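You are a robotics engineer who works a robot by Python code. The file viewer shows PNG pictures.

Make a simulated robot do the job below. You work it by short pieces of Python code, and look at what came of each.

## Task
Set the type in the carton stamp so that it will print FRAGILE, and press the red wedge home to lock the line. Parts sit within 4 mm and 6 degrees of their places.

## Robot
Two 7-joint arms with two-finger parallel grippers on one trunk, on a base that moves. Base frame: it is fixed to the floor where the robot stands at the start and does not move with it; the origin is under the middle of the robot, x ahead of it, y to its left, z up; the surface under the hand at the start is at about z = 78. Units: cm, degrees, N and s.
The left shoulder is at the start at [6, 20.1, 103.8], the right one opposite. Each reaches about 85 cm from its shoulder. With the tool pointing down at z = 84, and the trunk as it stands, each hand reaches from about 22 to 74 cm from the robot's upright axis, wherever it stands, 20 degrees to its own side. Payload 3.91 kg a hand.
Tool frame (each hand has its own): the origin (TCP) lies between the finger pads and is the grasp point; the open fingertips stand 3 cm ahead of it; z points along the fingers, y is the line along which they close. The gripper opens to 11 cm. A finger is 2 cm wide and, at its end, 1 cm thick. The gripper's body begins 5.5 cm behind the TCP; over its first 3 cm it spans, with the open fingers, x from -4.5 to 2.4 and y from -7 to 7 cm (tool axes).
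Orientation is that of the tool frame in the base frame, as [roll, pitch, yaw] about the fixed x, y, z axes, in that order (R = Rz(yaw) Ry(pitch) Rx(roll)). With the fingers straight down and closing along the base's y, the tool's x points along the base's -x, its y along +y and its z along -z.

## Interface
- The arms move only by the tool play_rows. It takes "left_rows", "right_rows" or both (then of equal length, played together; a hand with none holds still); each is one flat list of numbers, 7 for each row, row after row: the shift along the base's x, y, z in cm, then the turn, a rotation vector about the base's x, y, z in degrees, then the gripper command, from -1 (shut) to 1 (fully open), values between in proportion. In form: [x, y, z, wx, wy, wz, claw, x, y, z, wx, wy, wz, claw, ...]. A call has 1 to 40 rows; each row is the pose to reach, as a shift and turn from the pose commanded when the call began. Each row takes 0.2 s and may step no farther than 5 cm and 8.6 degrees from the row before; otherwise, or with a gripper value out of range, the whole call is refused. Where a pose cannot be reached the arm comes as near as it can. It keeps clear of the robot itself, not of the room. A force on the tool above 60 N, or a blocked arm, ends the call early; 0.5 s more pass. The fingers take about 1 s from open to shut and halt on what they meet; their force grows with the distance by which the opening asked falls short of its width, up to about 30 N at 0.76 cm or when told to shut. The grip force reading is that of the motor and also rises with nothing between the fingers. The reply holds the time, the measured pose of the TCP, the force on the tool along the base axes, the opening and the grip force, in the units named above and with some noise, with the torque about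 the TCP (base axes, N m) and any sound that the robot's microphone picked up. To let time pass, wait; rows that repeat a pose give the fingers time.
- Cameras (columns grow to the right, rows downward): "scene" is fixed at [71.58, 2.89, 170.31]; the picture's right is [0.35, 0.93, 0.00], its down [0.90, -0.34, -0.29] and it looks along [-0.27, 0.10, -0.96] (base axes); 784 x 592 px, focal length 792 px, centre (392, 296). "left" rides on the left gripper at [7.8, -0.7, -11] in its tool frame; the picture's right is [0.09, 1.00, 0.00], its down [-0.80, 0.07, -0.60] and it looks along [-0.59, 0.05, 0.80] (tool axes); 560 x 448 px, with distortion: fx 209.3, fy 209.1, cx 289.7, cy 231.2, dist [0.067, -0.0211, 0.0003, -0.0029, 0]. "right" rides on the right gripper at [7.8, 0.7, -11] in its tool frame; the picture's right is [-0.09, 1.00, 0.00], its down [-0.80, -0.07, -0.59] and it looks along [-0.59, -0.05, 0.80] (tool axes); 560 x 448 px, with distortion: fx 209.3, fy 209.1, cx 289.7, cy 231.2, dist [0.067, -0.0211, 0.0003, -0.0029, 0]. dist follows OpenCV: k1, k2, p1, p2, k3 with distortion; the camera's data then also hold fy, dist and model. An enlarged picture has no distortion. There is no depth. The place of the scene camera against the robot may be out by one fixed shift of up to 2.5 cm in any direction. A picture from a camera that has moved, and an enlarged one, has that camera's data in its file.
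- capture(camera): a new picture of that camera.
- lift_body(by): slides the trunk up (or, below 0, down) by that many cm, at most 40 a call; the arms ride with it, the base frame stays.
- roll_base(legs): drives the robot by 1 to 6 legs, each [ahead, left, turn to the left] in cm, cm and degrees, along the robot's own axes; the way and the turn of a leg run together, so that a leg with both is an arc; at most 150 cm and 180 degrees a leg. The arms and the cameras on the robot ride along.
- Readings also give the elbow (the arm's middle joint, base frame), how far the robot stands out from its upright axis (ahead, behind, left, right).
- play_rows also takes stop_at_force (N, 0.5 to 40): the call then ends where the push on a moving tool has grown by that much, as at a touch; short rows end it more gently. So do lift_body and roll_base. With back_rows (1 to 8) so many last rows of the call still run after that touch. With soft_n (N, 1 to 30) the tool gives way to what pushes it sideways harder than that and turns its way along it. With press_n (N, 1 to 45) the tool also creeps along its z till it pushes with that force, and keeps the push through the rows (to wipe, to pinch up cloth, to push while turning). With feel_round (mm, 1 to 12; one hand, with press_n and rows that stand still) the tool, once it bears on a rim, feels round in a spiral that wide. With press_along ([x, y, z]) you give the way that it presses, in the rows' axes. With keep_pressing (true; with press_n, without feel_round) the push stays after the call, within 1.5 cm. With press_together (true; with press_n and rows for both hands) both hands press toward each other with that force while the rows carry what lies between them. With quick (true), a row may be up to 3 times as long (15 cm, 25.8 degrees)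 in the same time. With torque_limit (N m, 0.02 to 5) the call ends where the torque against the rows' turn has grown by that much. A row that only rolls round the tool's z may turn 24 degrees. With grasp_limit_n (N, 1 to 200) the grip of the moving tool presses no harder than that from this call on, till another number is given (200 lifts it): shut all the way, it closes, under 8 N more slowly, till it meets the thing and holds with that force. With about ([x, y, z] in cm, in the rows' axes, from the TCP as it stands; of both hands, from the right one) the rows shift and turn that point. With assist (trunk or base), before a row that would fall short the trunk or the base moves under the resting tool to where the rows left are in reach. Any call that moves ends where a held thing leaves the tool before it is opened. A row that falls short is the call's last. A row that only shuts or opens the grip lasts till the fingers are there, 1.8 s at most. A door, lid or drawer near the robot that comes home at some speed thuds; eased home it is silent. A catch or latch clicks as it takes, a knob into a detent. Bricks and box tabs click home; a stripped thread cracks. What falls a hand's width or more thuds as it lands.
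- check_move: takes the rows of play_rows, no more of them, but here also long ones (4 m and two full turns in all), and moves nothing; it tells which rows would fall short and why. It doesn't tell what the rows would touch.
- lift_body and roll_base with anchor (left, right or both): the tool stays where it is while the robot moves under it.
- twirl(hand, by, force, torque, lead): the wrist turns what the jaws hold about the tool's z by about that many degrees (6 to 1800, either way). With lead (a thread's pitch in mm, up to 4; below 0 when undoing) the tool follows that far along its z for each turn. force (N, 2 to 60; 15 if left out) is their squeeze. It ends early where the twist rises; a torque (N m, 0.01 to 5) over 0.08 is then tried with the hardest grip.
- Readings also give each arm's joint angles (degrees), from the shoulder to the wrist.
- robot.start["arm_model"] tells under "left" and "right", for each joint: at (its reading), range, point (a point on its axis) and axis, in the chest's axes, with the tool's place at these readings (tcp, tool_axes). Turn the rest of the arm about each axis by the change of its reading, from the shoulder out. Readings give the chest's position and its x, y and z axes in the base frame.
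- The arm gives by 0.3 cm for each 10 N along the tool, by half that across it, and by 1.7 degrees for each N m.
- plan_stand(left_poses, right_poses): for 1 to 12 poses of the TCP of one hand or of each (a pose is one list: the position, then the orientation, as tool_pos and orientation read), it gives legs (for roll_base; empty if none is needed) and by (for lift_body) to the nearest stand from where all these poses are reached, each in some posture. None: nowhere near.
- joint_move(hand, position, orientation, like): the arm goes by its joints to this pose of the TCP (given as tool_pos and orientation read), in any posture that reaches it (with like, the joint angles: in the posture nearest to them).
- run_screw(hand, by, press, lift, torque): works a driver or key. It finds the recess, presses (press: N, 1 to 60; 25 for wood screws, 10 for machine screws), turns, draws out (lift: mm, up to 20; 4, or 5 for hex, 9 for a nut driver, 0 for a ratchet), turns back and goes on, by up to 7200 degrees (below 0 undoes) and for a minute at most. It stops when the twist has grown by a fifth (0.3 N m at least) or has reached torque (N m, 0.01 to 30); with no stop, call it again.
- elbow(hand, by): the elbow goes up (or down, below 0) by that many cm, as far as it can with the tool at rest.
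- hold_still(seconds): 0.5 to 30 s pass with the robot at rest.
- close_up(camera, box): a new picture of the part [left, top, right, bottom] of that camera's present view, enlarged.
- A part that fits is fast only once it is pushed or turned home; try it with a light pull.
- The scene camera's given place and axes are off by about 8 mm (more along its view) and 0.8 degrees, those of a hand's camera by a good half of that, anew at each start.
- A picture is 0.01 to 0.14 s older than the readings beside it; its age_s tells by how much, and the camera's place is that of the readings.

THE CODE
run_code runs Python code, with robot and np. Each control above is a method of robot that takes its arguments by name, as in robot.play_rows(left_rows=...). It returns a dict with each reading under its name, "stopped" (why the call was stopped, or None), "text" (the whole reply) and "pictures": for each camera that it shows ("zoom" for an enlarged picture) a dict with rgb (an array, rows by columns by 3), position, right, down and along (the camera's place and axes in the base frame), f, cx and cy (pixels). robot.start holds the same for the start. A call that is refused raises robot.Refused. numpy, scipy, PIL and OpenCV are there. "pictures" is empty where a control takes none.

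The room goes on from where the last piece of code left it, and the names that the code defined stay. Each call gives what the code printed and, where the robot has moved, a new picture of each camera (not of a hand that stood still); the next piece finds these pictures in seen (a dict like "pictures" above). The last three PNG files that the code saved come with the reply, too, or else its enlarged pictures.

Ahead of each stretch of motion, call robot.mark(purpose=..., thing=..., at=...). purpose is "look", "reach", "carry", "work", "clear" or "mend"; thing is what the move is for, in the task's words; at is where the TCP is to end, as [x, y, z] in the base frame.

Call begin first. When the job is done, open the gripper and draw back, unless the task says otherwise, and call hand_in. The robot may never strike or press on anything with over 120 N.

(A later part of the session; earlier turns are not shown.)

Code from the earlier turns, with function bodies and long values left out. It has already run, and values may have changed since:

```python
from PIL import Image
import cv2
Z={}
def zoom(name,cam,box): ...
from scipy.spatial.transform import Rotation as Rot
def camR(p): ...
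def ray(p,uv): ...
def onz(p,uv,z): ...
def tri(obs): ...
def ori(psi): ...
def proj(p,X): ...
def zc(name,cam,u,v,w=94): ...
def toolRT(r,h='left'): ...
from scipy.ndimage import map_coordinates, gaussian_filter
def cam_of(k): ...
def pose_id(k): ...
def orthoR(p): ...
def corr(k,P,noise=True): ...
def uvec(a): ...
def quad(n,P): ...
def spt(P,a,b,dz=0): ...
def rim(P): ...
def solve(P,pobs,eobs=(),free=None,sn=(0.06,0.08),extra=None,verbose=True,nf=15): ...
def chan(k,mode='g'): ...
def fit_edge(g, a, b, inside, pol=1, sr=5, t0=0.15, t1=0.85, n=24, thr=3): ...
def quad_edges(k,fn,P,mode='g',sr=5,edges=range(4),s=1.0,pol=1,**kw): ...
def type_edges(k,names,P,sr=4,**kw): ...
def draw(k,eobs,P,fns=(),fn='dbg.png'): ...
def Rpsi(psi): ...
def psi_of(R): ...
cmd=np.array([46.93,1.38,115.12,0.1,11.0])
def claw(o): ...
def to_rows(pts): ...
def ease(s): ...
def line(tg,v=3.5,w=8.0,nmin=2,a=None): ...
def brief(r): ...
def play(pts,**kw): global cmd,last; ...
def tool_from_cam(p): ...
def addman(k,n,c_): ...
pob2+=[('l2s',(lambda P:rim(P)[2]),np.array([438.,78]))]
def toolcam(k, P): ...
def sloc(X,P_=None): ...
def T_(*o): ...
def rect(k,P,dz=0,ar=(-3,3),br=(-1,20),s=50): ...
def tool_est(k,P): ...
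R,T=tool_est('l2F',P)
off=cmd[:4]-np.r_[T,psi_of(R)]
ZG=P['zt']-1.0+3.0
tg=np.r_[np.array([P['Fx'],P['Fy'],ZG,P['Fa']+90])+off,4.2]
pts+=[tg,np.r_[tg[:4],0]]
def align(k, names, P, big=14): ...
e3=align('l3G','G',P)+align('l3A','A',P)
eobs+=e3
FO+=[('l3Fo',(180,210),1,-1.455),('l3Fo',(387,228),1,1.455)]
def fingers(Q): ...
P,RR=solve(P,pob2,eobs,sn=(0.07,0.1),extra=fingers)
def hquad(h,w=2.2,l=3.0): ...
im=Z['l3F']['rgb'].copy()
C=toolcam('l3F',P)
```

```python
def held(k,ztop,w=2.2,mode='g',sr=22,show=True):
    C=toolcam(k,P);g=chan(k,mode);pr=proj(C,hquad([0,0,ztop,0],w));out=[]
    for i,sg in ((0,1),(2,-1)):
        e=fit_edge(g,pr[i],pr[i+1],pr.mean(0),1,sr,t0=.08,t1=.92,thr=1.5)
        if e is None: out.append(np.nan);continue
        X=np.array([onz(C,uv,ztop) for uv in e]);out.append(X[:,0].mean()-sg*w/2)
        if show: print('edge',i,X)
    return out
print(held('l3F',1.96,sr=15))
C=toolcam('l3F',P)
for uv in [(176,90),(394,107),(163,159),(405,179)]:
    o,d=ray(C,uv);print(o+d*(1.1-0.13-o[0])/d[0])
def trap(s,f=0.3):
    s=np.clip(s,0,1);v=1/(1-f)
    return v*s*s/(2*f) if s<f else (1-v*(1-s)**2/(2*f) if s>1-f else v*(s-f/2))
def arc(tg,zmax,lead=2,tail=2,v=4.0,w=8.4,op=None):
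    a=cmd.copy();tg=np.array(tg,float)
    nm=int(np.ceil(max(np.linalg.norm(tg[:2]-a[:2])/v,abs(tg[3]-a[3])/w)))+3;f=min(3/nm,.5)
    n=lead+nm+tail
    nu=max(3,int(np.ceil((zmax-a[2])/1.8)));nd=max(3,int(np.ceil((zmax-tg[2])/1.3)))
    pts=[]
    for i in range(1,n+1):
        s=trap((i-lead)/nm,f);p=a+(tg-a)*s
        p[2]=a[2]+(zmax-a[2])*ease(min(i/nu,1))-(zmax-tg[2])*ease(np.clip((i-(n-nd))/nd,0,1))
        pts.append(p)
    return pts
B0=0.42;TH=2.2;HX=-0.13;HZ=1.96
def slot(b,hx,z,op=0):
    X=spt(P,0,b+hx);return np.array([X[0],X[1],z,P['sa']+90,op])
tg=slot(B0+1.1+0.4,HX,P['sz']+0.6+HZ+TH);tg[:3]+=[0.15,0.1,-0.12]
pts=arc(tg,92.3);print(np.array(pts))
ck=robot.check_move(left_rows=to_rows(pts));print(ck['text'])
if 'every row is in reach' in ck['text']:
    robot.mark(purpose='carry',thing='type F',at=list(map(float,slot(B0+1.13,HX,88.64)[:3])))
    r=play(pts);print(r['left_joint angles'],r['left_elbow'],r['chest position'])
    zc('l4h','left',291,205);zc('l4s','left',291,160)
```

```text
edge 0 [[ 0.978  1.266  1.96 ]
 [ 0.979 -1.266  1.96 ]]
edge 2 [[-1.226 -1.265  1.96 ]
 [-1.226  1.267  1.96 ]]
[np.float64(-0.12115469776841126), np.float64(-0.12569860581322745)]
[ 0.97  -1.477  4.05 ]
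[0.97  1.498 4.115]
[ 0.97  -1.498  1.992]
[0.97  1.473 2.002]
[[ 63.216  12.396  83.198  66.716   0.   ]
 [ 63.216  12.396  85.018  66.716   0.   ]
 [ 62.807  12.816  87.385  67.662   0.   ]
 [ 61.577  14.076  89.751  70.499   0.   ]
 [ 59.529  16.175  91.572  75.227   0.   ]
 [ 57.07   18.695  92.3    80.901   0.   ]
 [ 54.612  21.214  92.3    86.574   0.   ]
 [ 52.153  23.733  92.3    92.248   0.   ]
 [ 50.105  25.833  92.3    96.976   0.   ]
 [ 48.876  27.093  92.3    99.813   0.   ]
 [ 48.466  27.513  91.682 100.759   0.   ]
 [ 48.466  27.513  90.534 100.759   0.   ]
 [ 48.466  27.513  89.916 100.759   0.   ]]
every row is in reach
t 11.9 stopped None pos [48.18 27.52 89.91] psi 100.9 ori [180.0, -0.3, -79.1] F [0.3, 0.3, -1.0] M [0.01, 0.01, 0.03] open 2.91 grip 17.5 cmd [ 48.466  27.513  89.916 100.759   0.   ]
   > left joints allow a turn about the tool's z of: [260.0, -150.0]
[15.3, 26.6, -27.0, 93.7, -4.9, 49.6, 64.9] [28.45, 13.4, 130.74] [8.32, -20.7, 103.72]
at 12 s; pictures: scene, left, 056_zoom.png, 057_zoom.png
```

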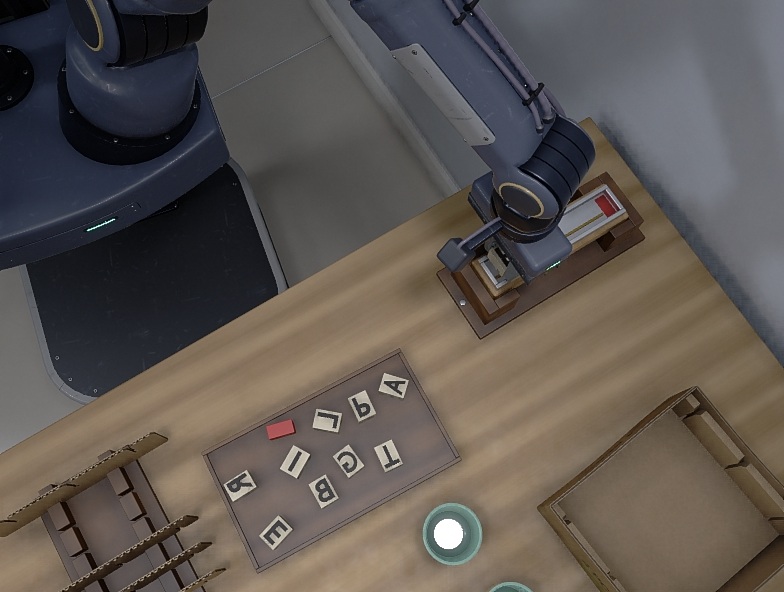

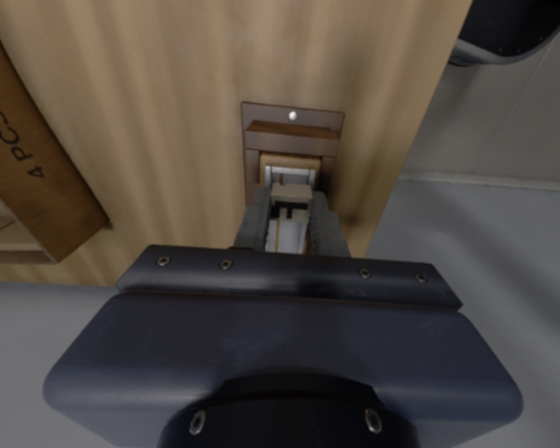

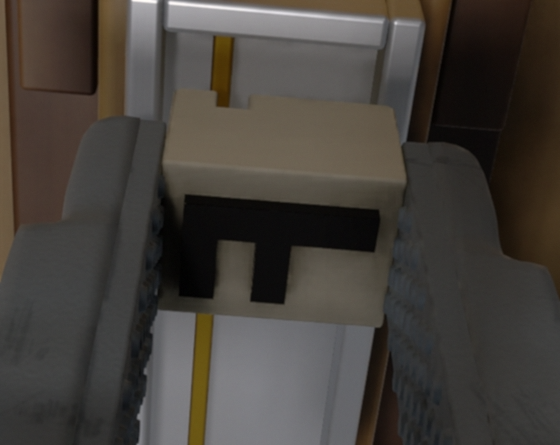

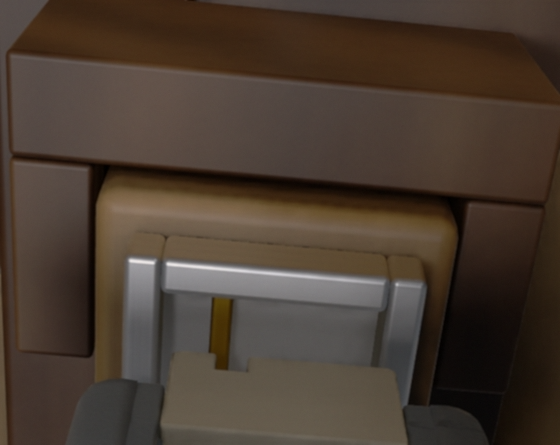

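```python
print(tool_from_cam(Z['l4h'])[1])
def trect(k,z,xr=(3.5,-6),yr=(-2.5,2.5),s=100,grid=True):
    xx,yy=np.meshgrid(np.arange(xr[0],xr[1],-1/s),np.arange(yr[0],yr[1],1/s),indexing='ij')
    uv=proj(toolcam(k,P),np.c_[xx.ravel(),yy.ravel(),np.full(xx.size,z)]).reshape(*xx.shape,2).astype(np.float32)-.5
    im=cv2.remap(Z[k]['rgb'],uv[...,0],uv[...,1],cv2.INTER_LINEAR)
    if grid:
        for y in (-2,-1.5,1.5,2): im[::6,int(round((y-yr[0])*s))]=(0,255,0)
        for x in np.arange(np.floor(xr[0]),xr[1],-1): im[min(int(round((xr[0]-x)*s)),im.shape[0]-1),::6]=(255,0,0)
    return im
zr=4.72
A_=trect('l4s',zr,(3.5,-5));B_=trect('l4h',zr,(3.5,-5));C_=trect('l4h',4.1,(3.5,-5))
Image.fromarray(np.hstack([A_,B_,C_])).save('rect.png')
def edges1d(v,y0,s=100,thr=1.2):
    d=np.gradient(gaussian_filter(v.astype(float),1.0));return [(round(y0+i/s,2),round(float(d[i]),1)) for i in range(2,len(d)-2) if abs(d[i])>thr and abs(d[i])>=np.abs(d[i-2:i+3]).max()]
for k,z,x0,x1 in [('l4s',zr,1.6,1.2),('l4h',zr,1.6,1.2),('l4h',zr,-2.8,-3.1),('l4h',4.1,0.93,0.85)]:
    im=trect(k,z,(x0,x1),grid=False);print(k,z,x0,edges1d(im.mean((0,2)),-2.5))
im=trect('l4h',zr,(2.5,0),(0,1),grid=False);print([(round(2.5-a_,2),b_) for a_,b_ in edges1d(im.mean((1,2)),0)])
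```

```text
[48.091 27.455 89.977]
l4s 4.72 1.6 [(-2.22, 5.7), (-2.17, 6.1), (-1.82, -8.9), (-1.74, -6.0), (-1.68, 4.4), (-1.54, 2.8), (-1.04, -10.0), (-0.99, 3.1), (-0.79, -3.4), (-0.74, 6.5), (-0.68, 2.6), (1.23, -5.8), (1.34, 5.0), (1.4, 5.4), (1.45, -1.8), (1.74, -2.1), (1.83, -15.6), (2.14, -7.3)]
l4h 4.72 1.6 [(-2.22, 5.7), (-2.16, 7.1), (-1.81, -10.3), (-1.74, -6.0), (-1.68, 5.1), (-1.52, 3.4), (-1.03, -10.2), (-0.99, 3.7), (-0.79, -3.6), (-0.74, 7.1), (-0.68, 2.4), (1.23, -6.4), (1.35, 5.7), (1.4, 5.8), (1.45, -2.1), (1.75, -2.3), (1.84, -16.5), (2.14, -7.7), (2.2, 1.2)]
l4h 4.72 -2.8 [(-2.0, -3.3), (-1.93, -2.9), (-1.8, -1.6), (-1.63, 4.7), (-1.03, -1.5), (-0.82, 1.2), (-0.74, 1.7), (1.84, -1.9), (1.95, -8.9), (2.03, 3.9), (2.28, -1.3)]
l4h 4.1 0.93 [(-2.3, -1.2), (-2.17, 7.4), (-2.06, -1.2), (-1.77, -5.0), (-1.7, -3.6), (-1.64, 5.4), (-1.52, 1.3), (-1.47, 3.6), (-0.92, -10.6), (-0.74, 8.3), (-0.59, 1.6), (-0.5, -3.5), (-0.45, 2.3), (1.5, -4.4), (1.68, 3.8), (1.74, -17.7), (1.99, 2.1), (2.03, -8.2), (2.11, 1.3)]
[(2.14, 8.9), (1.95, 16.0), (1.89, -13.2), (1.58, -9.6), (1.52, 3.0)]
at 12 s; pictures: rect.png
```

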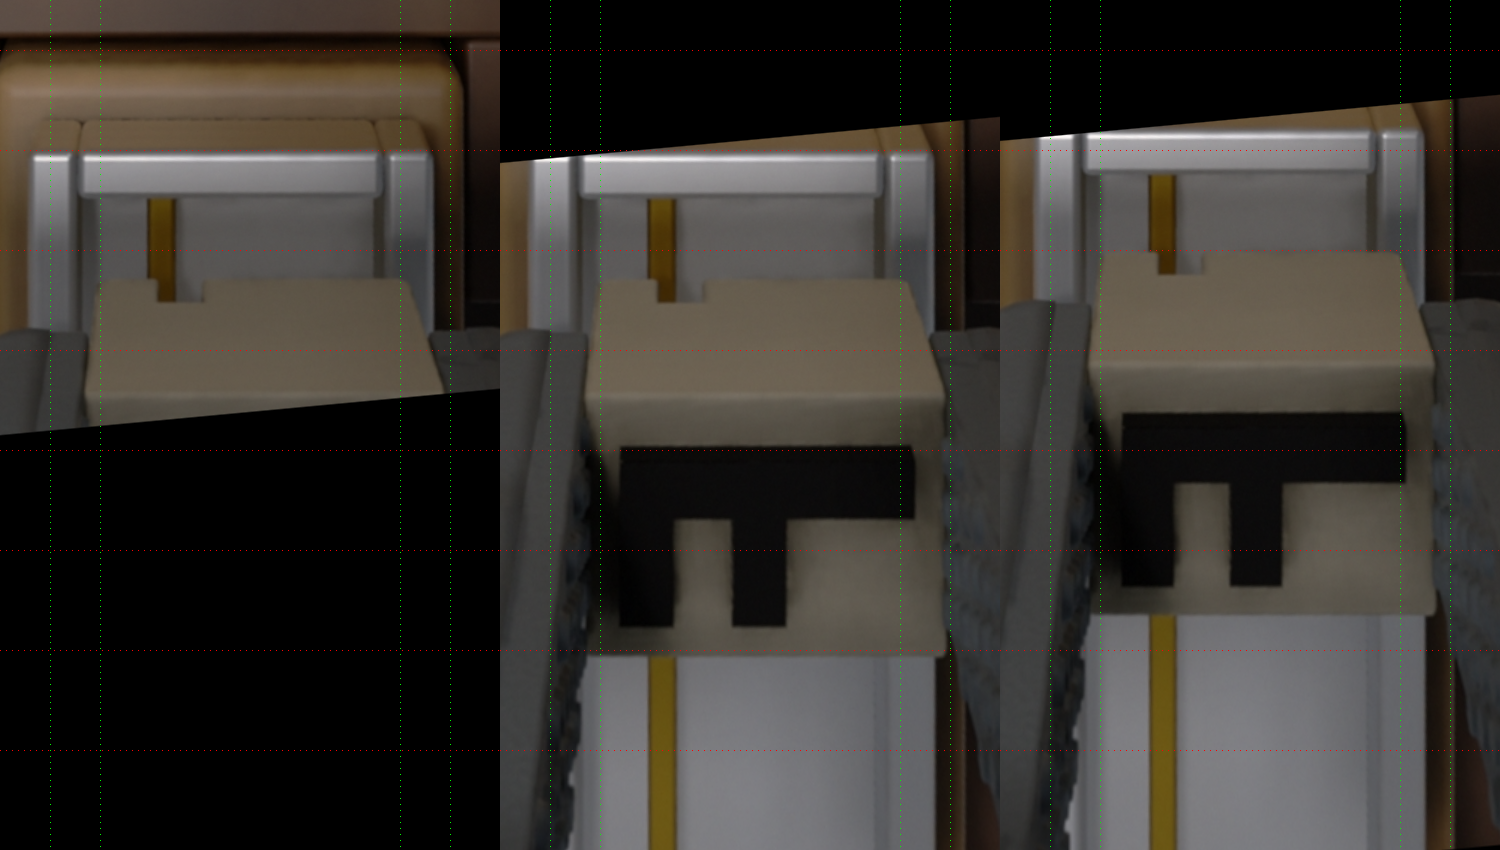

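```python
def rel(steps,base=None):
    u,v=uvec(P['sa']);b=cmd if base is None else base
    return [np.r_[b[:3]+s[0]*u+s[1]*v+[0,0,s[2]],b[3]+(s[3] if len(s)>3 else 0),b[4]] for s in steps]
da=0.19
r=play(rel([(da,-0.25,-0.15),(da,-0.28,-0.35),(da,-0.28,-0.65),(da,-0.3,-0.95),(da,-0.44,-1.15),(da,-0.52,-1.3),(da,-0.52,-1.42)]),stop_at_force=6)
zc('l5h','left',291,205)
print(tool_from_cam(Z['l5h'])[1])
Image.fromarray(trect('l5h',3.3,(3.5,-5))).save('rect.png')
```

```text
t 13.4 stopped stopped in row 5 (left hand): the force on the tool changed by as much as was asked; the commanded pose now lies on the row's line, as far along as the tool got pos [48.51 27.46 89.3 ] psi 100.9 ori [-179.9, -0.3, -79.1] F [0.8, 0.1, -0.7] M [0.01, 0.03, 0.03] open 2.91 grip 17.3 cmd [ 48.51   27.46   89.3   100.901   0.   ]
   > left joints allow a turn about the tool's z of: [260.0, -150.0]
   > stopped in row 5 (left hand): the force on the tool changed by as much as was asked; the commanded pose now lies on the row's line, as far along as the tool got
[48.422 27.43  89.375]
at 13 s; pictures: scene, left, rect.png
```

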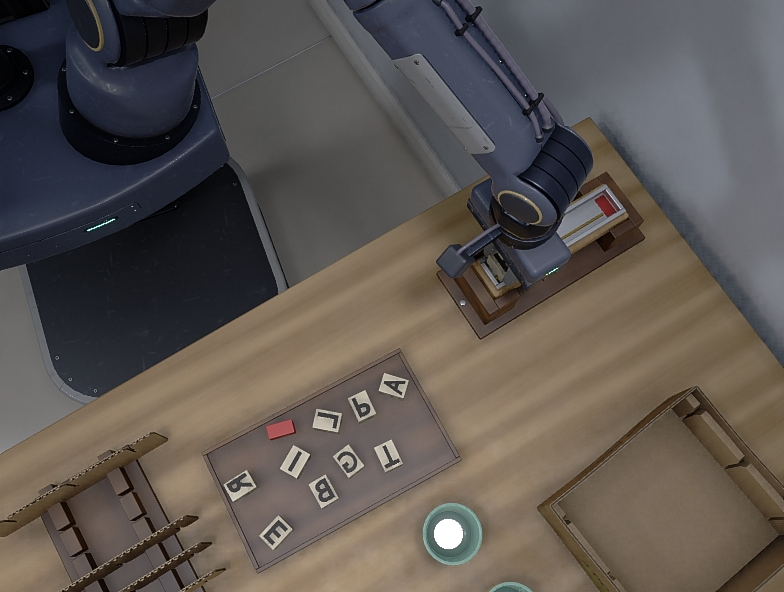

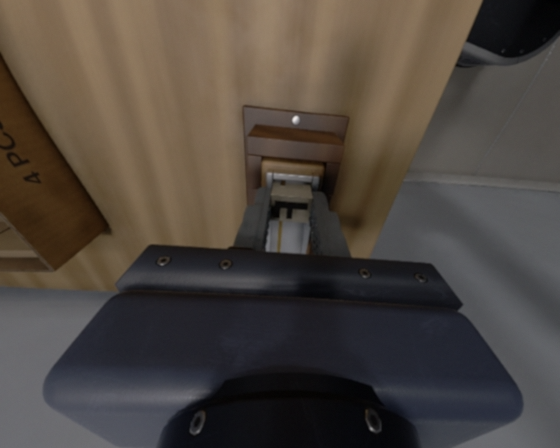

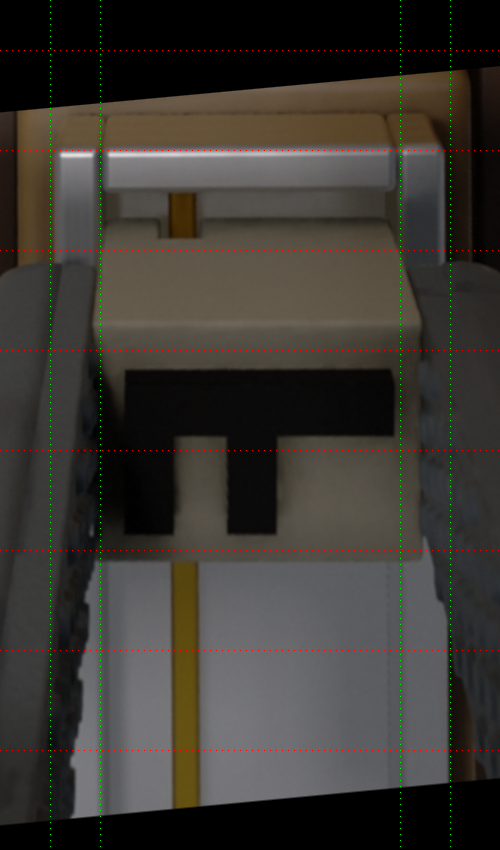

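```python
for k,z,x0,x1 in [('l5h',4.1,1.5,1.3),('l5h',4.1,1.2,1.02),('l5h',4.1,0.93,0.85),('l5h',4.1,0.8,0.7),('l5h',4.1,-2.8,-3.1),('l5h',4.1,-4.3,-4.7)]:
    im=trect(k,z,(x0,x1),grid=False);print(k,z,x0,edges1d(im.mean((0,2)),-2.5))
im=trect('l5h',4.1,(2.5,0),(0,1),grid=False);print([(round(2.5-a_,2),b_) for a_,b_ in edges1d(im.mean((1,2)),0)])
def rib(k,z,x0,x1):
    im=trect(k,z,(x0,x1),(-1.4,0.1),grid=False).astype(float).mean(0);v=im[:,2]/(im[:,:2].mean(1)+5)
    th=(v.min()+np.median(v))/2;i=np.argmin(v);a_=b_=i
    while a_>0 and v[a_]<th: a_-=1
    while b_<len(v)-1 and v[b_]<th: b_+=1
    return round(-1.4+(a_+b_)/200,3),(b_-a_)/100
print([rib('l5h',4.7,x,x-.15) for x in (0.95,-3.2,-4,-5)],[rib('l4h',5.3,x,x-.15) for x in (1.1,-3.7,-4.5,-5.5)])
im=trect('l5h',4.1,(2.2,-0.5),s=250,grid=False);Image.fromarray(np.clip(im*1.8,0,255).astype(np.uint8)).save('rect.png')
print(held('l5h',1.96,sr=15));print(r['text'])
```

```text
l5h 4.1 1.5 [(-2.46, -2.1), (-2.41, 11.2), (-2.35, 1.3), (-2.03, 6.8), (-1.96, 5.3), (-1.61, -9.0), (-1.51, 7.2), (-1.46, 7.2), (1.5, -3.6), (1.57, -6.6), (1.64, 6.3), (1.69, -2.2), (2.09, -16.1), (2.33, 2.1), (2.37, -6.7)]
l5h 4.1 1.2 [(-2.46, -1.9), (-2.41, 11.0), (-2.35, 1.2), (-2.23, -1.2), (-2.03, 7.0), (-1.91, -1.4), (-1.61, -4.6), (-1.54, -5.3), (-1.48, 2.8), (-1.33, 3.4), (-0.82, -12.1), (-0.78, 3.8), (-0.58, -3.2), (-0.53, 8.6), (-0.47, 2.8), (1.46, -3.6), (1.59, 4.0), (1.68, -1.7), (2.03, 4.9), (2.09, -16.4), (2.33, 2.2), (2.37, -6.5)]
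l5h 4.1 0.93 [(-2.46, -2.0), (-2.41, 11.3), (-2.22, -1.3), (-2.03, 6.9), (-1.92, -1.6), (-1.61, -3.3), (-1.53, -4.2), (-1.47, 3.5), (-0.94, -4.6), (-0.9, 3.7), (-0.83, -6.8), (-0.78, 3.4), (-0.57, -3.1), (-0.53, 5.5), (-0.47, 3.0), (1.49, -3.3), (1.59, 2.2), (1.68, -1.2), (2.03, 5.7), (2.09, -16.6), (2.33, 2.5), (2.37, -7.3)]
l5h 4.1 0.8 [(-2.46, -1.6), (-2.41, 11.3), (-2.03, 7.0), (-1.92, -1.6), (-1.61, -3.2), (-1.49, 3.5), (-0.94, -3.3), (-0.9, 1.3), (-0.82, -2.9), (-0.78, 1.3), (-0.52, 2.3), (-0.47, 1.9), (1.55, -4.9), (1.6, 1.6), (2.02, 5.3), (2.09, -15.6), (2.33, 2.6), (2.38, -7.0)]
l5h 4.1 -2.8 [(-2.48, 1.6), (-2.0, -3.1), (-1.69, 9.6), (-1.54, -3.3), (-1.45, 3.6), (-0.8, -12.3), (-0.75, 2.0), (-0.5, 9.4), (1.47, -1.5), (1.66, 1.5), (1.99, -9.2)]
l5h 4.1 -4.3 [(-2.18, -1.9), (-2.1, -2.7), (-1.98, 1.2), (-1.79, 9.2), (-1.56, -4.2), (-1.44, 2.7), (-1.28, 1.8), (-0.79, -14.5), (-0.74, 2.3), (-0.49, 10.3), (-0.42, 1.7), (1.48, -2.0), (1.67, 1.6), (2.13, -15.8), (2.37, 2.9), (2.44, -2.3)]
[(2.37, 10.4), (2.3, -2.1), (2.11, -2.7), (2.06, 3.6), (1.68, 12.9), (1.63, -12.7), (1.3, -6.6), (1.24, 2.1), (0.98, -7.1), (0.91, 2.6)]
[(np.float64(-0.67), np.float64(0.3)), (np.float64(-0.645), np.float64(0.29)), (np.float64(-0.645), np.float64(0.29)), (np.float64(-0.635), np.float64(0.29))] [(np.float64(-0.89), np.float64(0.3)), (np.float64(-0.885), np.float64(0.29)), (np.float64(-0.885), np.float64(0.29)), (np.float64(-0.885), np.float64(0.29))]
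edge 0 [[ 0.986  1.044  1.96 ]
 [ 0.979 -1.266  1.96 ]]
[np.float64(-0.1171515900282194), nan]
time: 13.4
left_tool_pos: [48.51, 27.46, 89.3]
left_orientation: [-179.9, -0.3, -79.1]
left_ft_force: [0.8, 0.1, -0.7]
left_wrist_torque: [0.01, 0.03, 0.03]
left_opening: 2.91
left_grasp_force: 17.3
left_joint angles: [15.5, 27.7, -26.8, 93.6, -4.5, 48.7, 65.0]
left_elbow: [29.1, 13.53, 130.27]
right_tool_pos: [45.52, -25.75, 112.87]
right_orientation: [-179.8, -0.1, -179.8]
right_ft_force: [-0.1, 0.5, 1.5]
right_wrist_torque: [0.02, -0.02, -0.01]
right_opening: 10.99
right_grasp_force: 0.1
right_joint angles: [-34.6, 16.7, 3.9, 91.2, -16.7, 85.2, 41.8]
right_elbow: [22.44, -46.74, 136.11]
left joints allow a turn about the tool's z of: [260.0, -150.0]
trunk travel left (down, up): [-48.2, 10.8]
robot x, y, heading: [8.32, -20.65, 0.3]
stands out: [46.4, 28.7, 53.5, 33.2]
chest position: [8.31, -20.7, 103.72]
chest axes: [[1.0, 0.0033, -0.0016], [-0.0033, 1.0, -0.0008], [0.0016, 0.0008, 1.0]]
stopped in row 5 (left hand): the force on the tool changed by as much as was asked; the commanded pose now lies on the row's line, as far along as the tool got
at 13 s; pictures: rect.png
```

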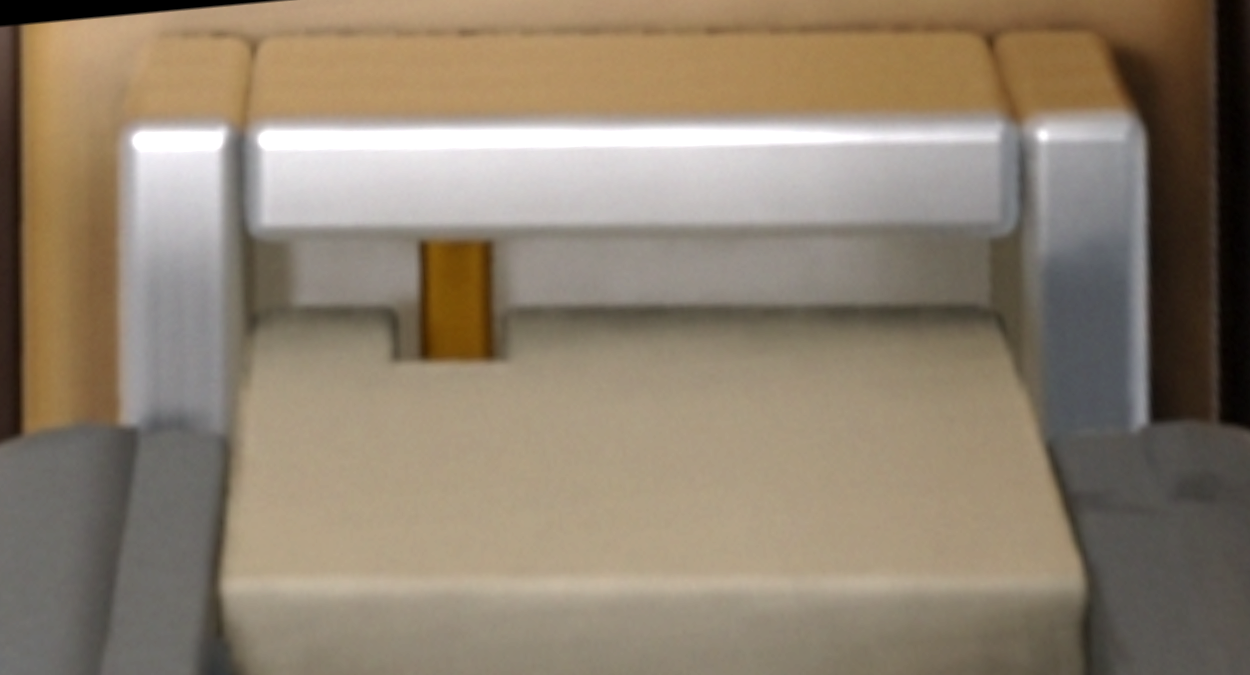

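```python
da=-0.04
r=play(rel([(da,-0.25,0.03),(da,-0.42,0.03),(da,-0.42,-0.15),(da,-0.42,-0.4),(da,-0.42,-0.65)]),stop_at_force=7)
zc('l6h','left',291,205)
print(tool_from_cam(Z['l6h'])[1])
print([rib('l6h',4.1,x,x-.15) for x in (-3.2,-4,-5)])
im=trect('l6h',3.45,(2.5,0),(0,1),grid=False);print([(round(2.5-a_,2),b_) for a_,b_ in edges1d(im.mean((1,2)),0)])
```

```text
t 14.9 stopped stopped in row 5 (left hand): the force on the tool changed by as much as was asked; the commanded pose now lies on the row's line, as far along as the tool got pos [48.46 27.12 89.3 ] psi 100.9 ori [-179.9, -0.2, -79.1] F [0.2, 0.4, -0.7] M [0.0, -0.02, 0.01] open 2.91 grip 17.3 cmd [ 48.46  27.12  89.3  100.9    0.  ]
   > left joints allow a turn about the tool's z of: [270.0, -150.0]
   > stopped in row 5 (left hand): the force on the tool changed by as much as was asked; the commanded pose now lies on the row's line, as far along as the tool got
[48.469 26.993 89.273]
[(np.float64(-0.68), np.float64(0.28)), (np.float64(-0.68), np.float64(0.28)), (np.float64(-0.68), np.float64(0.28))]
[(2.25, -2.6), (2.07, -2.3), (2.02, 4.5), (1.64, 9.2), (1.58, -11.6), (1.27, -3.7), (1.22, -6.2), (1.16, 5.2), (0.23, 1.7), (0.16, -2.5)]
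at 15 s; pictures: scene, left, 063_zoom.png
```

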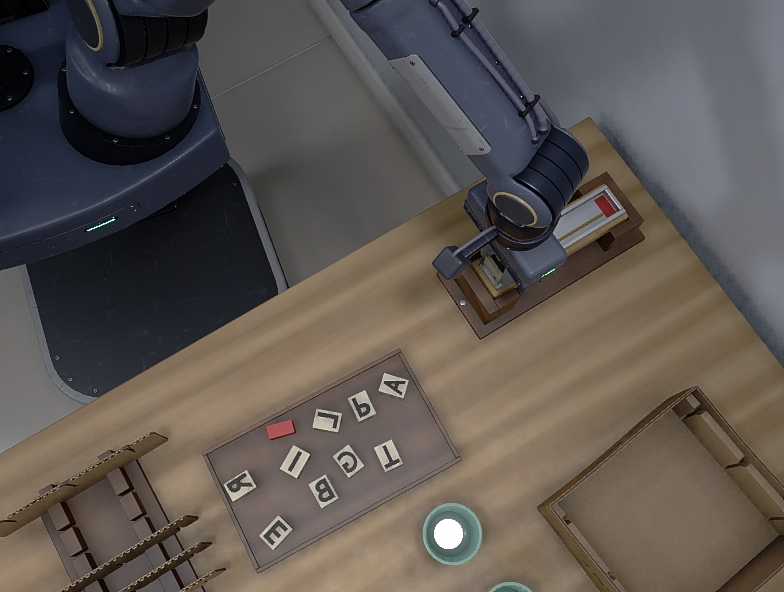

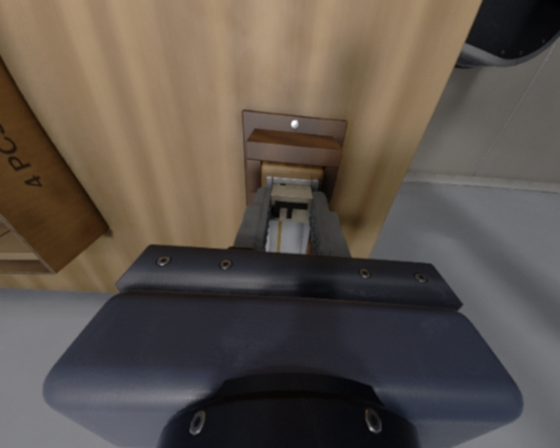

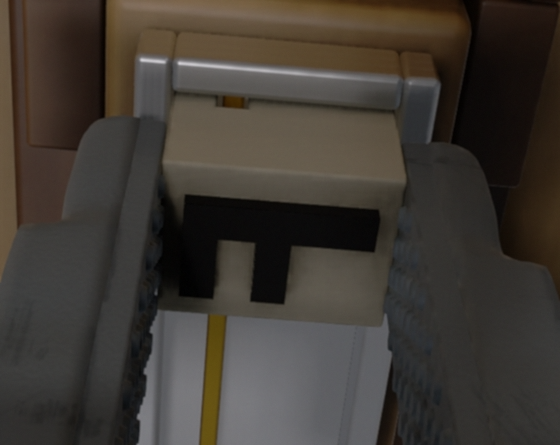

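```python
robot.mark(purpose='work',thing='type F',at=[48.45,27.1,88.5])
r=play(rel([(0,0,0)]*2),press_n=10,feel_round=1.5,grasp_limit_n=200)
zc('l7h','left',291,205)
print(tool_from_cam(Z['l7h'])[1])
print([rib('l7h',4.1,x,x-.15) for x in (-3.2,-4,-5)])
im=trect('l7h',3.3,(2.5,0),(0,1),grid=False);print([(round(2.5-a_,2),b_) for a_,b_ in edges1d(im.mean((1,2)),0)])
print(held('l7h',1.96,sr=15))
```

```text
t 32.2 stopped None pos [48.58 27.01 88.53] psi 101.3 ori [-180.0, 0.4, -78.7] F [-3.2, 4.9, 8.6] M [0.11, 0.03, -0.13] open 2.89 grip 29.2 cmd [ 48.46  27.12  89.3  100.9    0.  ]
   > left_mean force: [-0.1, 2.46, 7.56]
   > right_mean force: [0.04, -0.03, 0.02]
   > left joints allow a turn about the tool's z of: [270.0, -150.0]
   > the left tool went since the first touch: [0.02, -0.02, 0.01]
[48.368 26.969 88.548]
[(np.float64(-0.715), np.float64(0.29)), (np.float64(-0.725), np.float64(0.29)), (np.float64(-0.725), np.float64(0.29))]
[(2.39, 3.4), (2.06, -2.5), (1.86, -2.0), (1.81, 4.8), (1.41, 6.8), (1.34, -10.3), (1.01, -2.8), (0.96, -7.0), (0.9, 5.1), (0.3, 3.5), (0.24, -2.3)]
edge 0 [[ 0.987  1.266  1.96 ]
 [ 0.978 -1.266  1.96 ]]
[np.float64(-0.11748248122923544), nan]
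at 32 s; pictures: scene, left, 066_zoom.png
```

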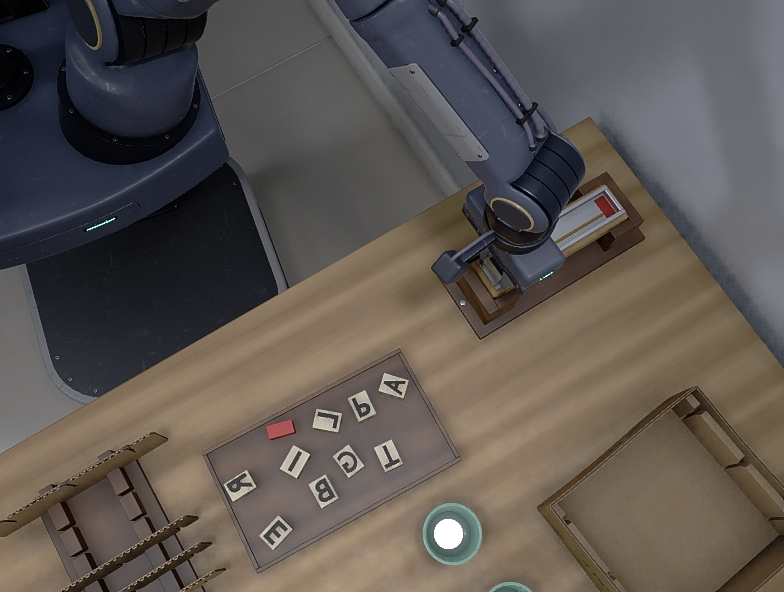

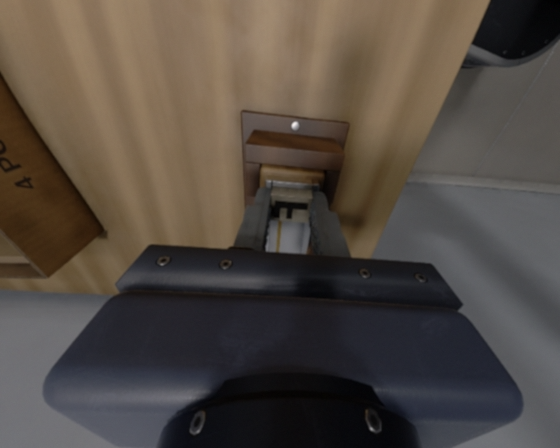

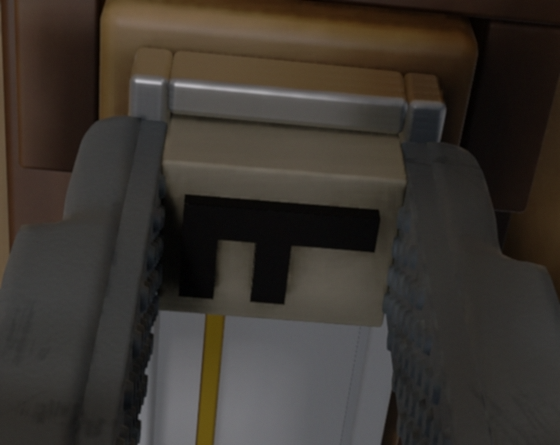

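```python
print(T_(('sc1',(165,436)),('l1',(209,147)),('r1',(352,167))))
print(T_(('sc1',(197,519)),('l1',(222,199)),('r1',(351,212))))
print(T_(('sc1',(210,545)),('l1',(226,211)),('r1',(353,224))))
print(T_(('sc1',(224,572)),('r1',(355,235))))
print(r['text'])
zc('sp','scene',150,500,250)
```

```text
(array([ 52.543, -14.647,  82.122]), array([0.044, 0.252, 0.216]))
(array([ 62.89 , -13.596,  82.876]), array([0.442, 0.754, 0.453]))
(array([ 65.935, -12.948,  83.193]), array([0.453, 0.766, 0.436]))
(array([ 68.725, -12.646,  83.519]), array([0.11, 0.11]))
time: 32.2
left_tool_pos: [48.58, 27.01, 88.53]
left_orientation: [-180.0, 0.4, -78.7]
left_ft_force: [-3.2, 4.9, 8.6]
left_mean force: [-0.1, 2.46, 7.56]
left_wrist_torque: [0.11, 0.03, -0.13]
left_opening: 2.89
left_grasp_force: 29.2
left_joint angles: [14.2, 28.7, -27.9, 94.4, -4.4, 47.1, 66.1]
left_elbow: [29.91, 13.41, 130.0]
right_tool_pos: [45.52, -25.74, 112.87]
right_orientation: [-179.8, -0.1, -179.8]
right_ft_force: [-0.8, 0.4, 0.6]
right_mean force: [0.04, -0.03, 0.02]
right_wrist_torque: [-0.03, 0.03, -0.03]
right_opening: 10.99
right_grasp_force: 0.0
right_joint angles: [-34.6, 16.8, 3.9, 91.1, -16.7, 85.2, 41.8]
right_elbow: [22.22, -46.9, 136.17]
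left joints allow a turn about the tool's z of: [270.0, -150.0]
the left tool went since the first touch: [0.02, -0.02, 0.01]
trunk travel left (down, up): [-48.2, 10.8]
robot x, y, heading: [8.31, -20.65, 0.3]
stands out: [46.5, 28.7, 52.9, 33.2]
chest position: [8.34, -20.62, 103.69]
chest axes: [[1.0, 0.0035, -0.001], [-0.0035, 1.0, -0.0009], [0.001, 0.0009, 1.0]]
at 32 s; pictures: 068_zoom.png
```

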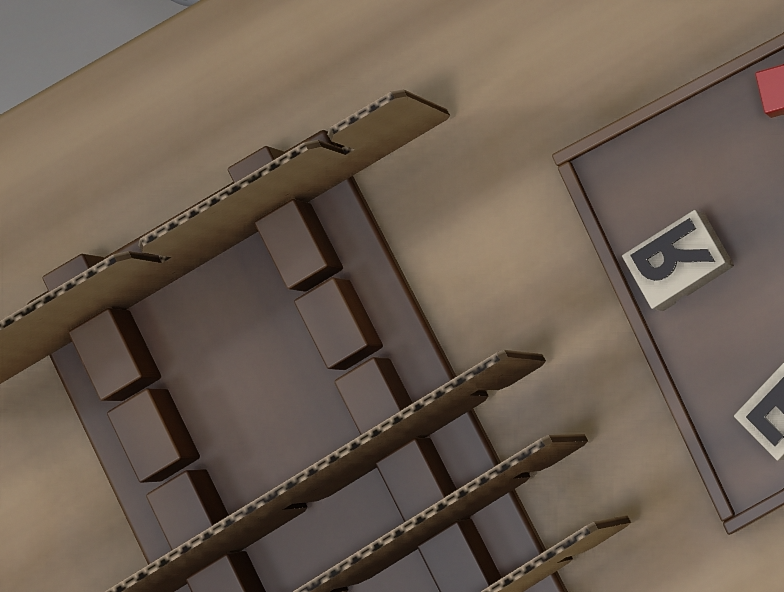

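```python
for o in [[('sp',(544,356)),('l1a',(22,283))],[('sp',(586,437)),('l1a',(42,349))],[('sp',(507,351)),('l1a',(0,322))],[('sp',(551,435)),('l1a',(3,420))],[('sp',(544,358)),('l1a',(17,273))],[('sp',(586,439)),('l1a',(37,338))]]:
    print(T_(*o))
C=toolcam('l2f',P)
for uv in [(412,167),(460,172),(490,250),(524,259),(545,325),(559,360),(64,215),(27,219),(0,290)]:
    o,d=ray(C,uv);print(o+d*(1.0-o[0])/d[0])
zc('rp','right',345,205)
Image.fromarray(Z['r1a']['rgb']).save('a.png');Image.fromarray(Z['rp']['rgb']).save('b.png');Image.fromarray(Z['r0a']['rgb']).save('c.png')
```

```text
(array([ 62.515, -12.763,  84.077]), array([0.532, 0.532]))
(array([ 65.502, -12.254,  83.946]), array([0.516, 0.516]))
(array([ 62.325, -12.923,  87.456]), array([0.76, 0.76]))
(array([ 65.408, -12.314,  89.219]), array([0.433, 0.433]))
(array([ 62.49 , -13.031,  83.356]), array([0.431, 0.431]))
(array([ 65.497, -12.538,  83.139]), array([0.41, 0.41]))
[1.    2.356 2.985]
[1.    3.212 2.949]
[1.    3.232 0.294]
[1.    3.721 0.106]
[ 1.     3.621 -1.617]
[ 1.     3.616 -2.391]
[ 1.    -3.257  0.305]
[ 1.    -3.761  0.1  ]
[ 1.    -3.702 -1.781]
at 32 s; pictures: a.png, b.png, c.png
```

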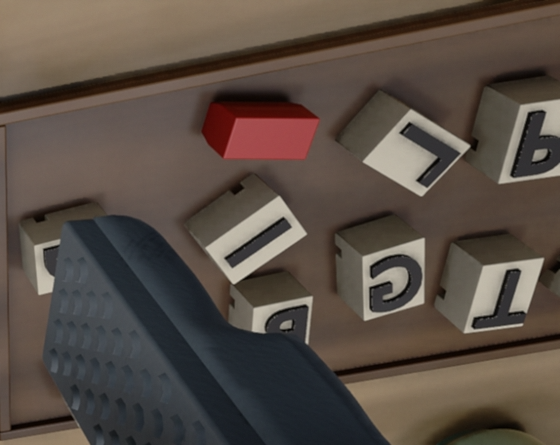

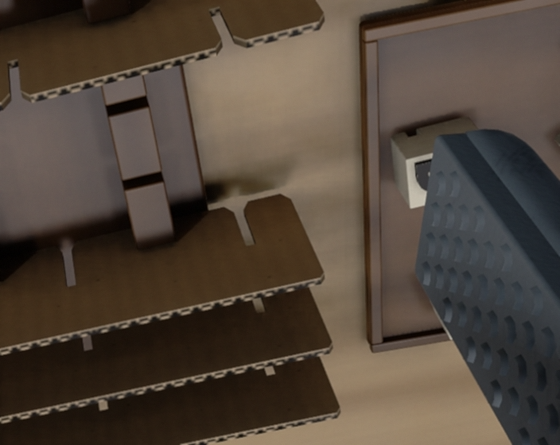

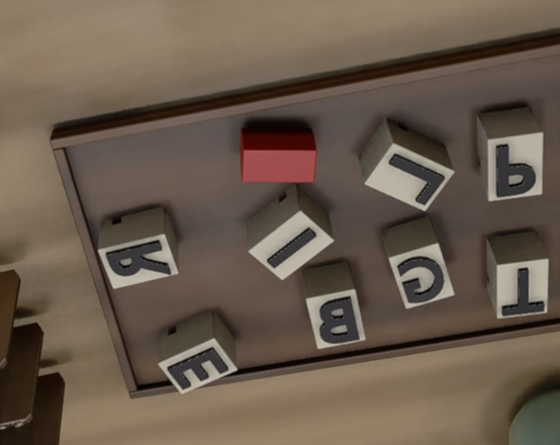

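```python
for o in [[('sp',(507,351)),('rp',(324,276))],[('sp',(544,357)),('rp',(292,199)),('l1a',(20,279))],[('sp',(551,435)),('rp',(332,347)),('r0a',(32,422))],[('sp',(586,438)),('l1a',(41,344))],[('sp',(596,520)),('rp',(340,411))]]:
    print(T_(*o))
```

```text
(array([ 61.97 , -14.238,  85.136]), array([0.054, 0.054]))
(array([ 62.567, -13.847,  80.543]), array([0.497, 1.265, 1.671]))
(array([ 65.092, -13.65 ,  85.299]), array([0.092, 0.089, 0.051]))
(array([ 65.505, -12.361,  83.566]), array([0.493, 0.493]))
(array([ 68.167, -13.056,  85.256]), array([0.09, 0.09]))
at 32 s; pictures: none, as the robot has not moved
```

```python
HXT=0.14
def pickpose(n,z,op,hx=HXT):
    u,v=uvec(P[n+'a']);return np.array([P[n+'x']+hx*v[0],P[n+'y']+hx*v[1],z,P[n+'a']+90,op])
BIAS=np.array([0.1,0.05,-0.08,-0.1,0])
def checked(pts):
    ck=robot.check_move(left_rows=to_rows(pts))
    if 'every row is in reach' not in ck['text']: raise Exception(ck['text'])
    return pts
def release(name,op=4.2,relax=(0,0,0.1)):
    p=rel([relax])[0];q=p.copy();q[4]=op
    robot.mark(purpose='clear',thing=name,at=list(map(float,q[:3])))
    return play([q])
def look_pick(n,k):
    p=robot.capture(camera='left')['pictures']['left'];Z[k+'full']=p
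    c=proj(corr(k+'full',P),quad(n,P)).mean(0);zc(k,'left',*c)
    e=align(k,[n],P,18)
    Q,RR=solve(P,[],e,free=lambda q:isinstance(q,tuple) and q[0]==pose_id(k),sn=(0.1,0.1),verbose=False)
    R,T=tool_est(k,Q);ps=psi_of(R);ps+=360*round((cmd[3]-ps)/360)
    draw(k,e,Q,[quad(n,Q)],'pick.png')
    print('edges',len(e),'rms',np.sqrt(np.mean(RR[k]**2)),'tool',T,ps,'cam',tool_from_cam(Z[k])[1],'cmd',cmd)
    return np.r_[T,ps]
cmd=np.array([48.55,26.98,88.25,100.8,0])
release('type F',relax=(0,0.06,0.15))
robot.mark(purpose='reach',thing='type R',at=list(map(float,pickpose('R',ZG,0)[:3])))
pts=checked(arc(pickpose('R',84.6,4.2)+BIAS,91.5,lead=2,tail=2));print(np.array(pts)[:5])
r=play(pts);print(r['left_joint angles'],r['left_elbow'])
est=look_pick('R','l8R')
zc('sF','scene',500,268,130)
Image.fromarray(Z['sF']['rgb']).save('s.png')
```

```text
t 33.0 stopped None pos [48.53 26.79 88.25] psi 100.7 ori [-179.9, -0.2, -79.3] F [0.0, 0.2, 0.5] M [0.01, -0.01, 0.01] open 4.2 grip 0.0 cmd [ 48.539  27.039  88.4   100.8     4.2  ]
   > left joints allow a turn about the tool's z of: [270.0, -150.0]
[[ 48.539  27.039  89.204 100.8     4.2  ]
 [ 48.539  27.039  90.696 100.8     4.2  ]
 [ 48.724  26.498  91.5    99.449   4.2  ]
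 [ 49.279  24.875  91.5    95.394   4.2  ]
 [ 50.205  22.17   91.5    88.637   4.2  ]]
t 37.7 stopped None pos [60.86 -8.86 84.47] psi 11.6 ori [179.9, 0.0, -168.4] F [0.2, 0.3, -0.5] M [-0.01, 0.03, 0.02] open 4.2 grip 0.0 cmd [60.756 -8.666 84.52  11.601  4.2  ]
   > left joints allow a turn about the tool's z of: [230.0, -170.0]
[-13.5, 50.8, -4.9, 86.7, -21.6, 48.2, 37.1] [39.6, 1.16, 126.09]
edges 4 rms 0.6095715635067761 tool [60.758 -8.876 84.527] 11.652363850256629 cam [60.633 -8.791 84.536] cmd [60.756 -8.666 84.52  11.601  4.2  ]
at 38 s; pictures: scene, left, pick.png, s.png
```

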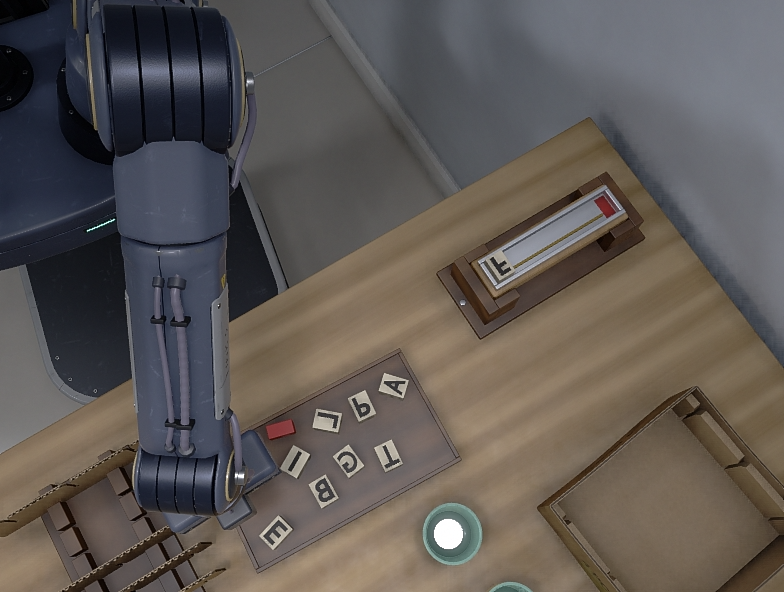

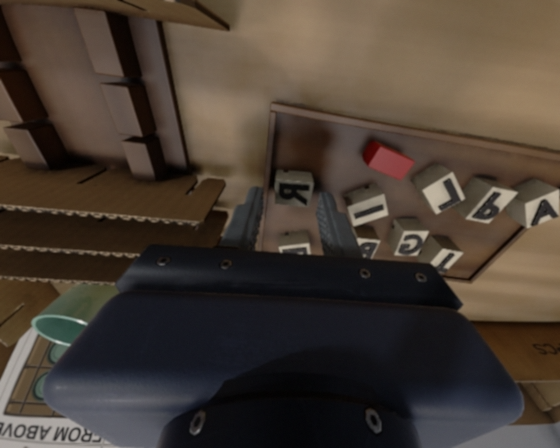

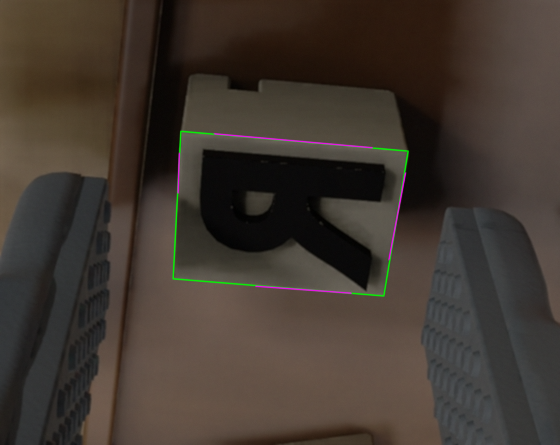

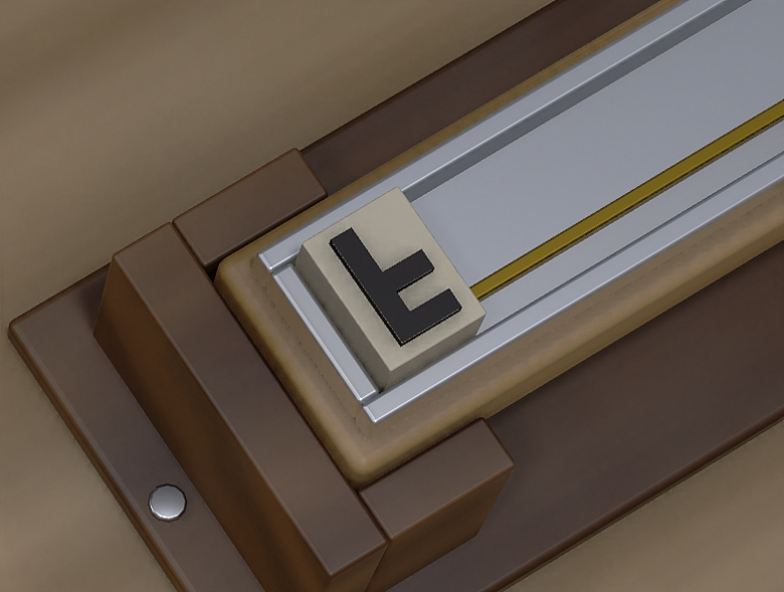

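```python
def set_piece(k,b,dz=1.33,a=0):
    Q=dict(P);X=spt(P,a,b,dz);Q.update(Qx=X[0],Qy=X[1],Qz=X[2],Qa=P['sa'])
    e=align(k,['Q'],Q,8)
    Q,RR=solve(Q,[],e,free=lambda q:q in('Qx','Qy','Qa'),verbose=False)
    return sloc([Q['Qx'],Q['Qy'],Q['Qz']]),Q['Qa']-P['sa'],len(e),np.sqrt(np.mean(RR[k]**2))
print(set_piece('sF',1.55))
ZG=82.75
def grasp(n,est,name,hx=HXT,zg=None,w=2.2,mode='g'):
    want=pickpose(n,zg or ZG,cmd[4],hx);tg=cmd.copy();tg[:4]+=want[:4]-est
    pts=line(tg,v=1.2,nmin=3)
    for p in pts: p[[0,1,3]]=tg[[0,1,3]]
    r=play(pts+[np.r_[tg[:4],0]],grasp_limit_n=25)
    zc('lh'+n,'left',291,205)
    hz=want[2]-P['zt'];h=held('lh'+n,hz,w,mode,sr=24,show=False);print('held',h,'cam',tool_from_cam(Z['lh'+n])[1])
    return tg[:4]-want[:4],h
def held(k,ztop,w=2.2,mode='g',sr=12,show=True,hx=HXT):
    C=toolcam(k,P);g=chan(k,mode);pr=proj(C,hquad([hx,0,ztop,0],w));out=[]
    for i,sg in ((0,1),(2,-1)):
        e=fit_edge(g,pr[i],pr[i+1],pr.mean(0),1,min(sr,14),t0=.08,t1=.92,thr=1.2)
        if e is None: out.append(np.nan);continue
        X=np.array([onz(C,uv,ztop) for uv in e]);out.append(round(float(X[:,0].mean()-sg*w/2),3))
        if show: print('edge',i,X)
    return out
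zc('l8W','left',388,161);zc('l8I','left',368,205);zc('l8G','left',410,238);zc('l8L','left',440,190)
off,h=grasp('R',est,'type R')
Image.fromarray(np.hstack([Z['l8W']['rgb'],Z['lhR']['rgb']])).save('a.png')
```

```text
(array([-0.095,  1.421,  1.33 ]), np.float64(-0.0024842992786613394), 3, np.float64(0.7043324587787925))
t 39.7 stopped None pos [60.63 -8.59 82.74] psi 11.7 ori [179.9, -0.2, -168.3] F [0.2, -1.1, 0.9] M [0.03, 0.01, 0.02] open 2.89 grip 22.9 cmd [60.654 -8.505 82.743 11.65   0.   ]
   > left joints allow a turn about the tool's z of: [230.0, -170.0]
held [0.074, nan] cam [60.602 -8.702 82.737]
at 40 s; pictures: scene, left, a.png
```

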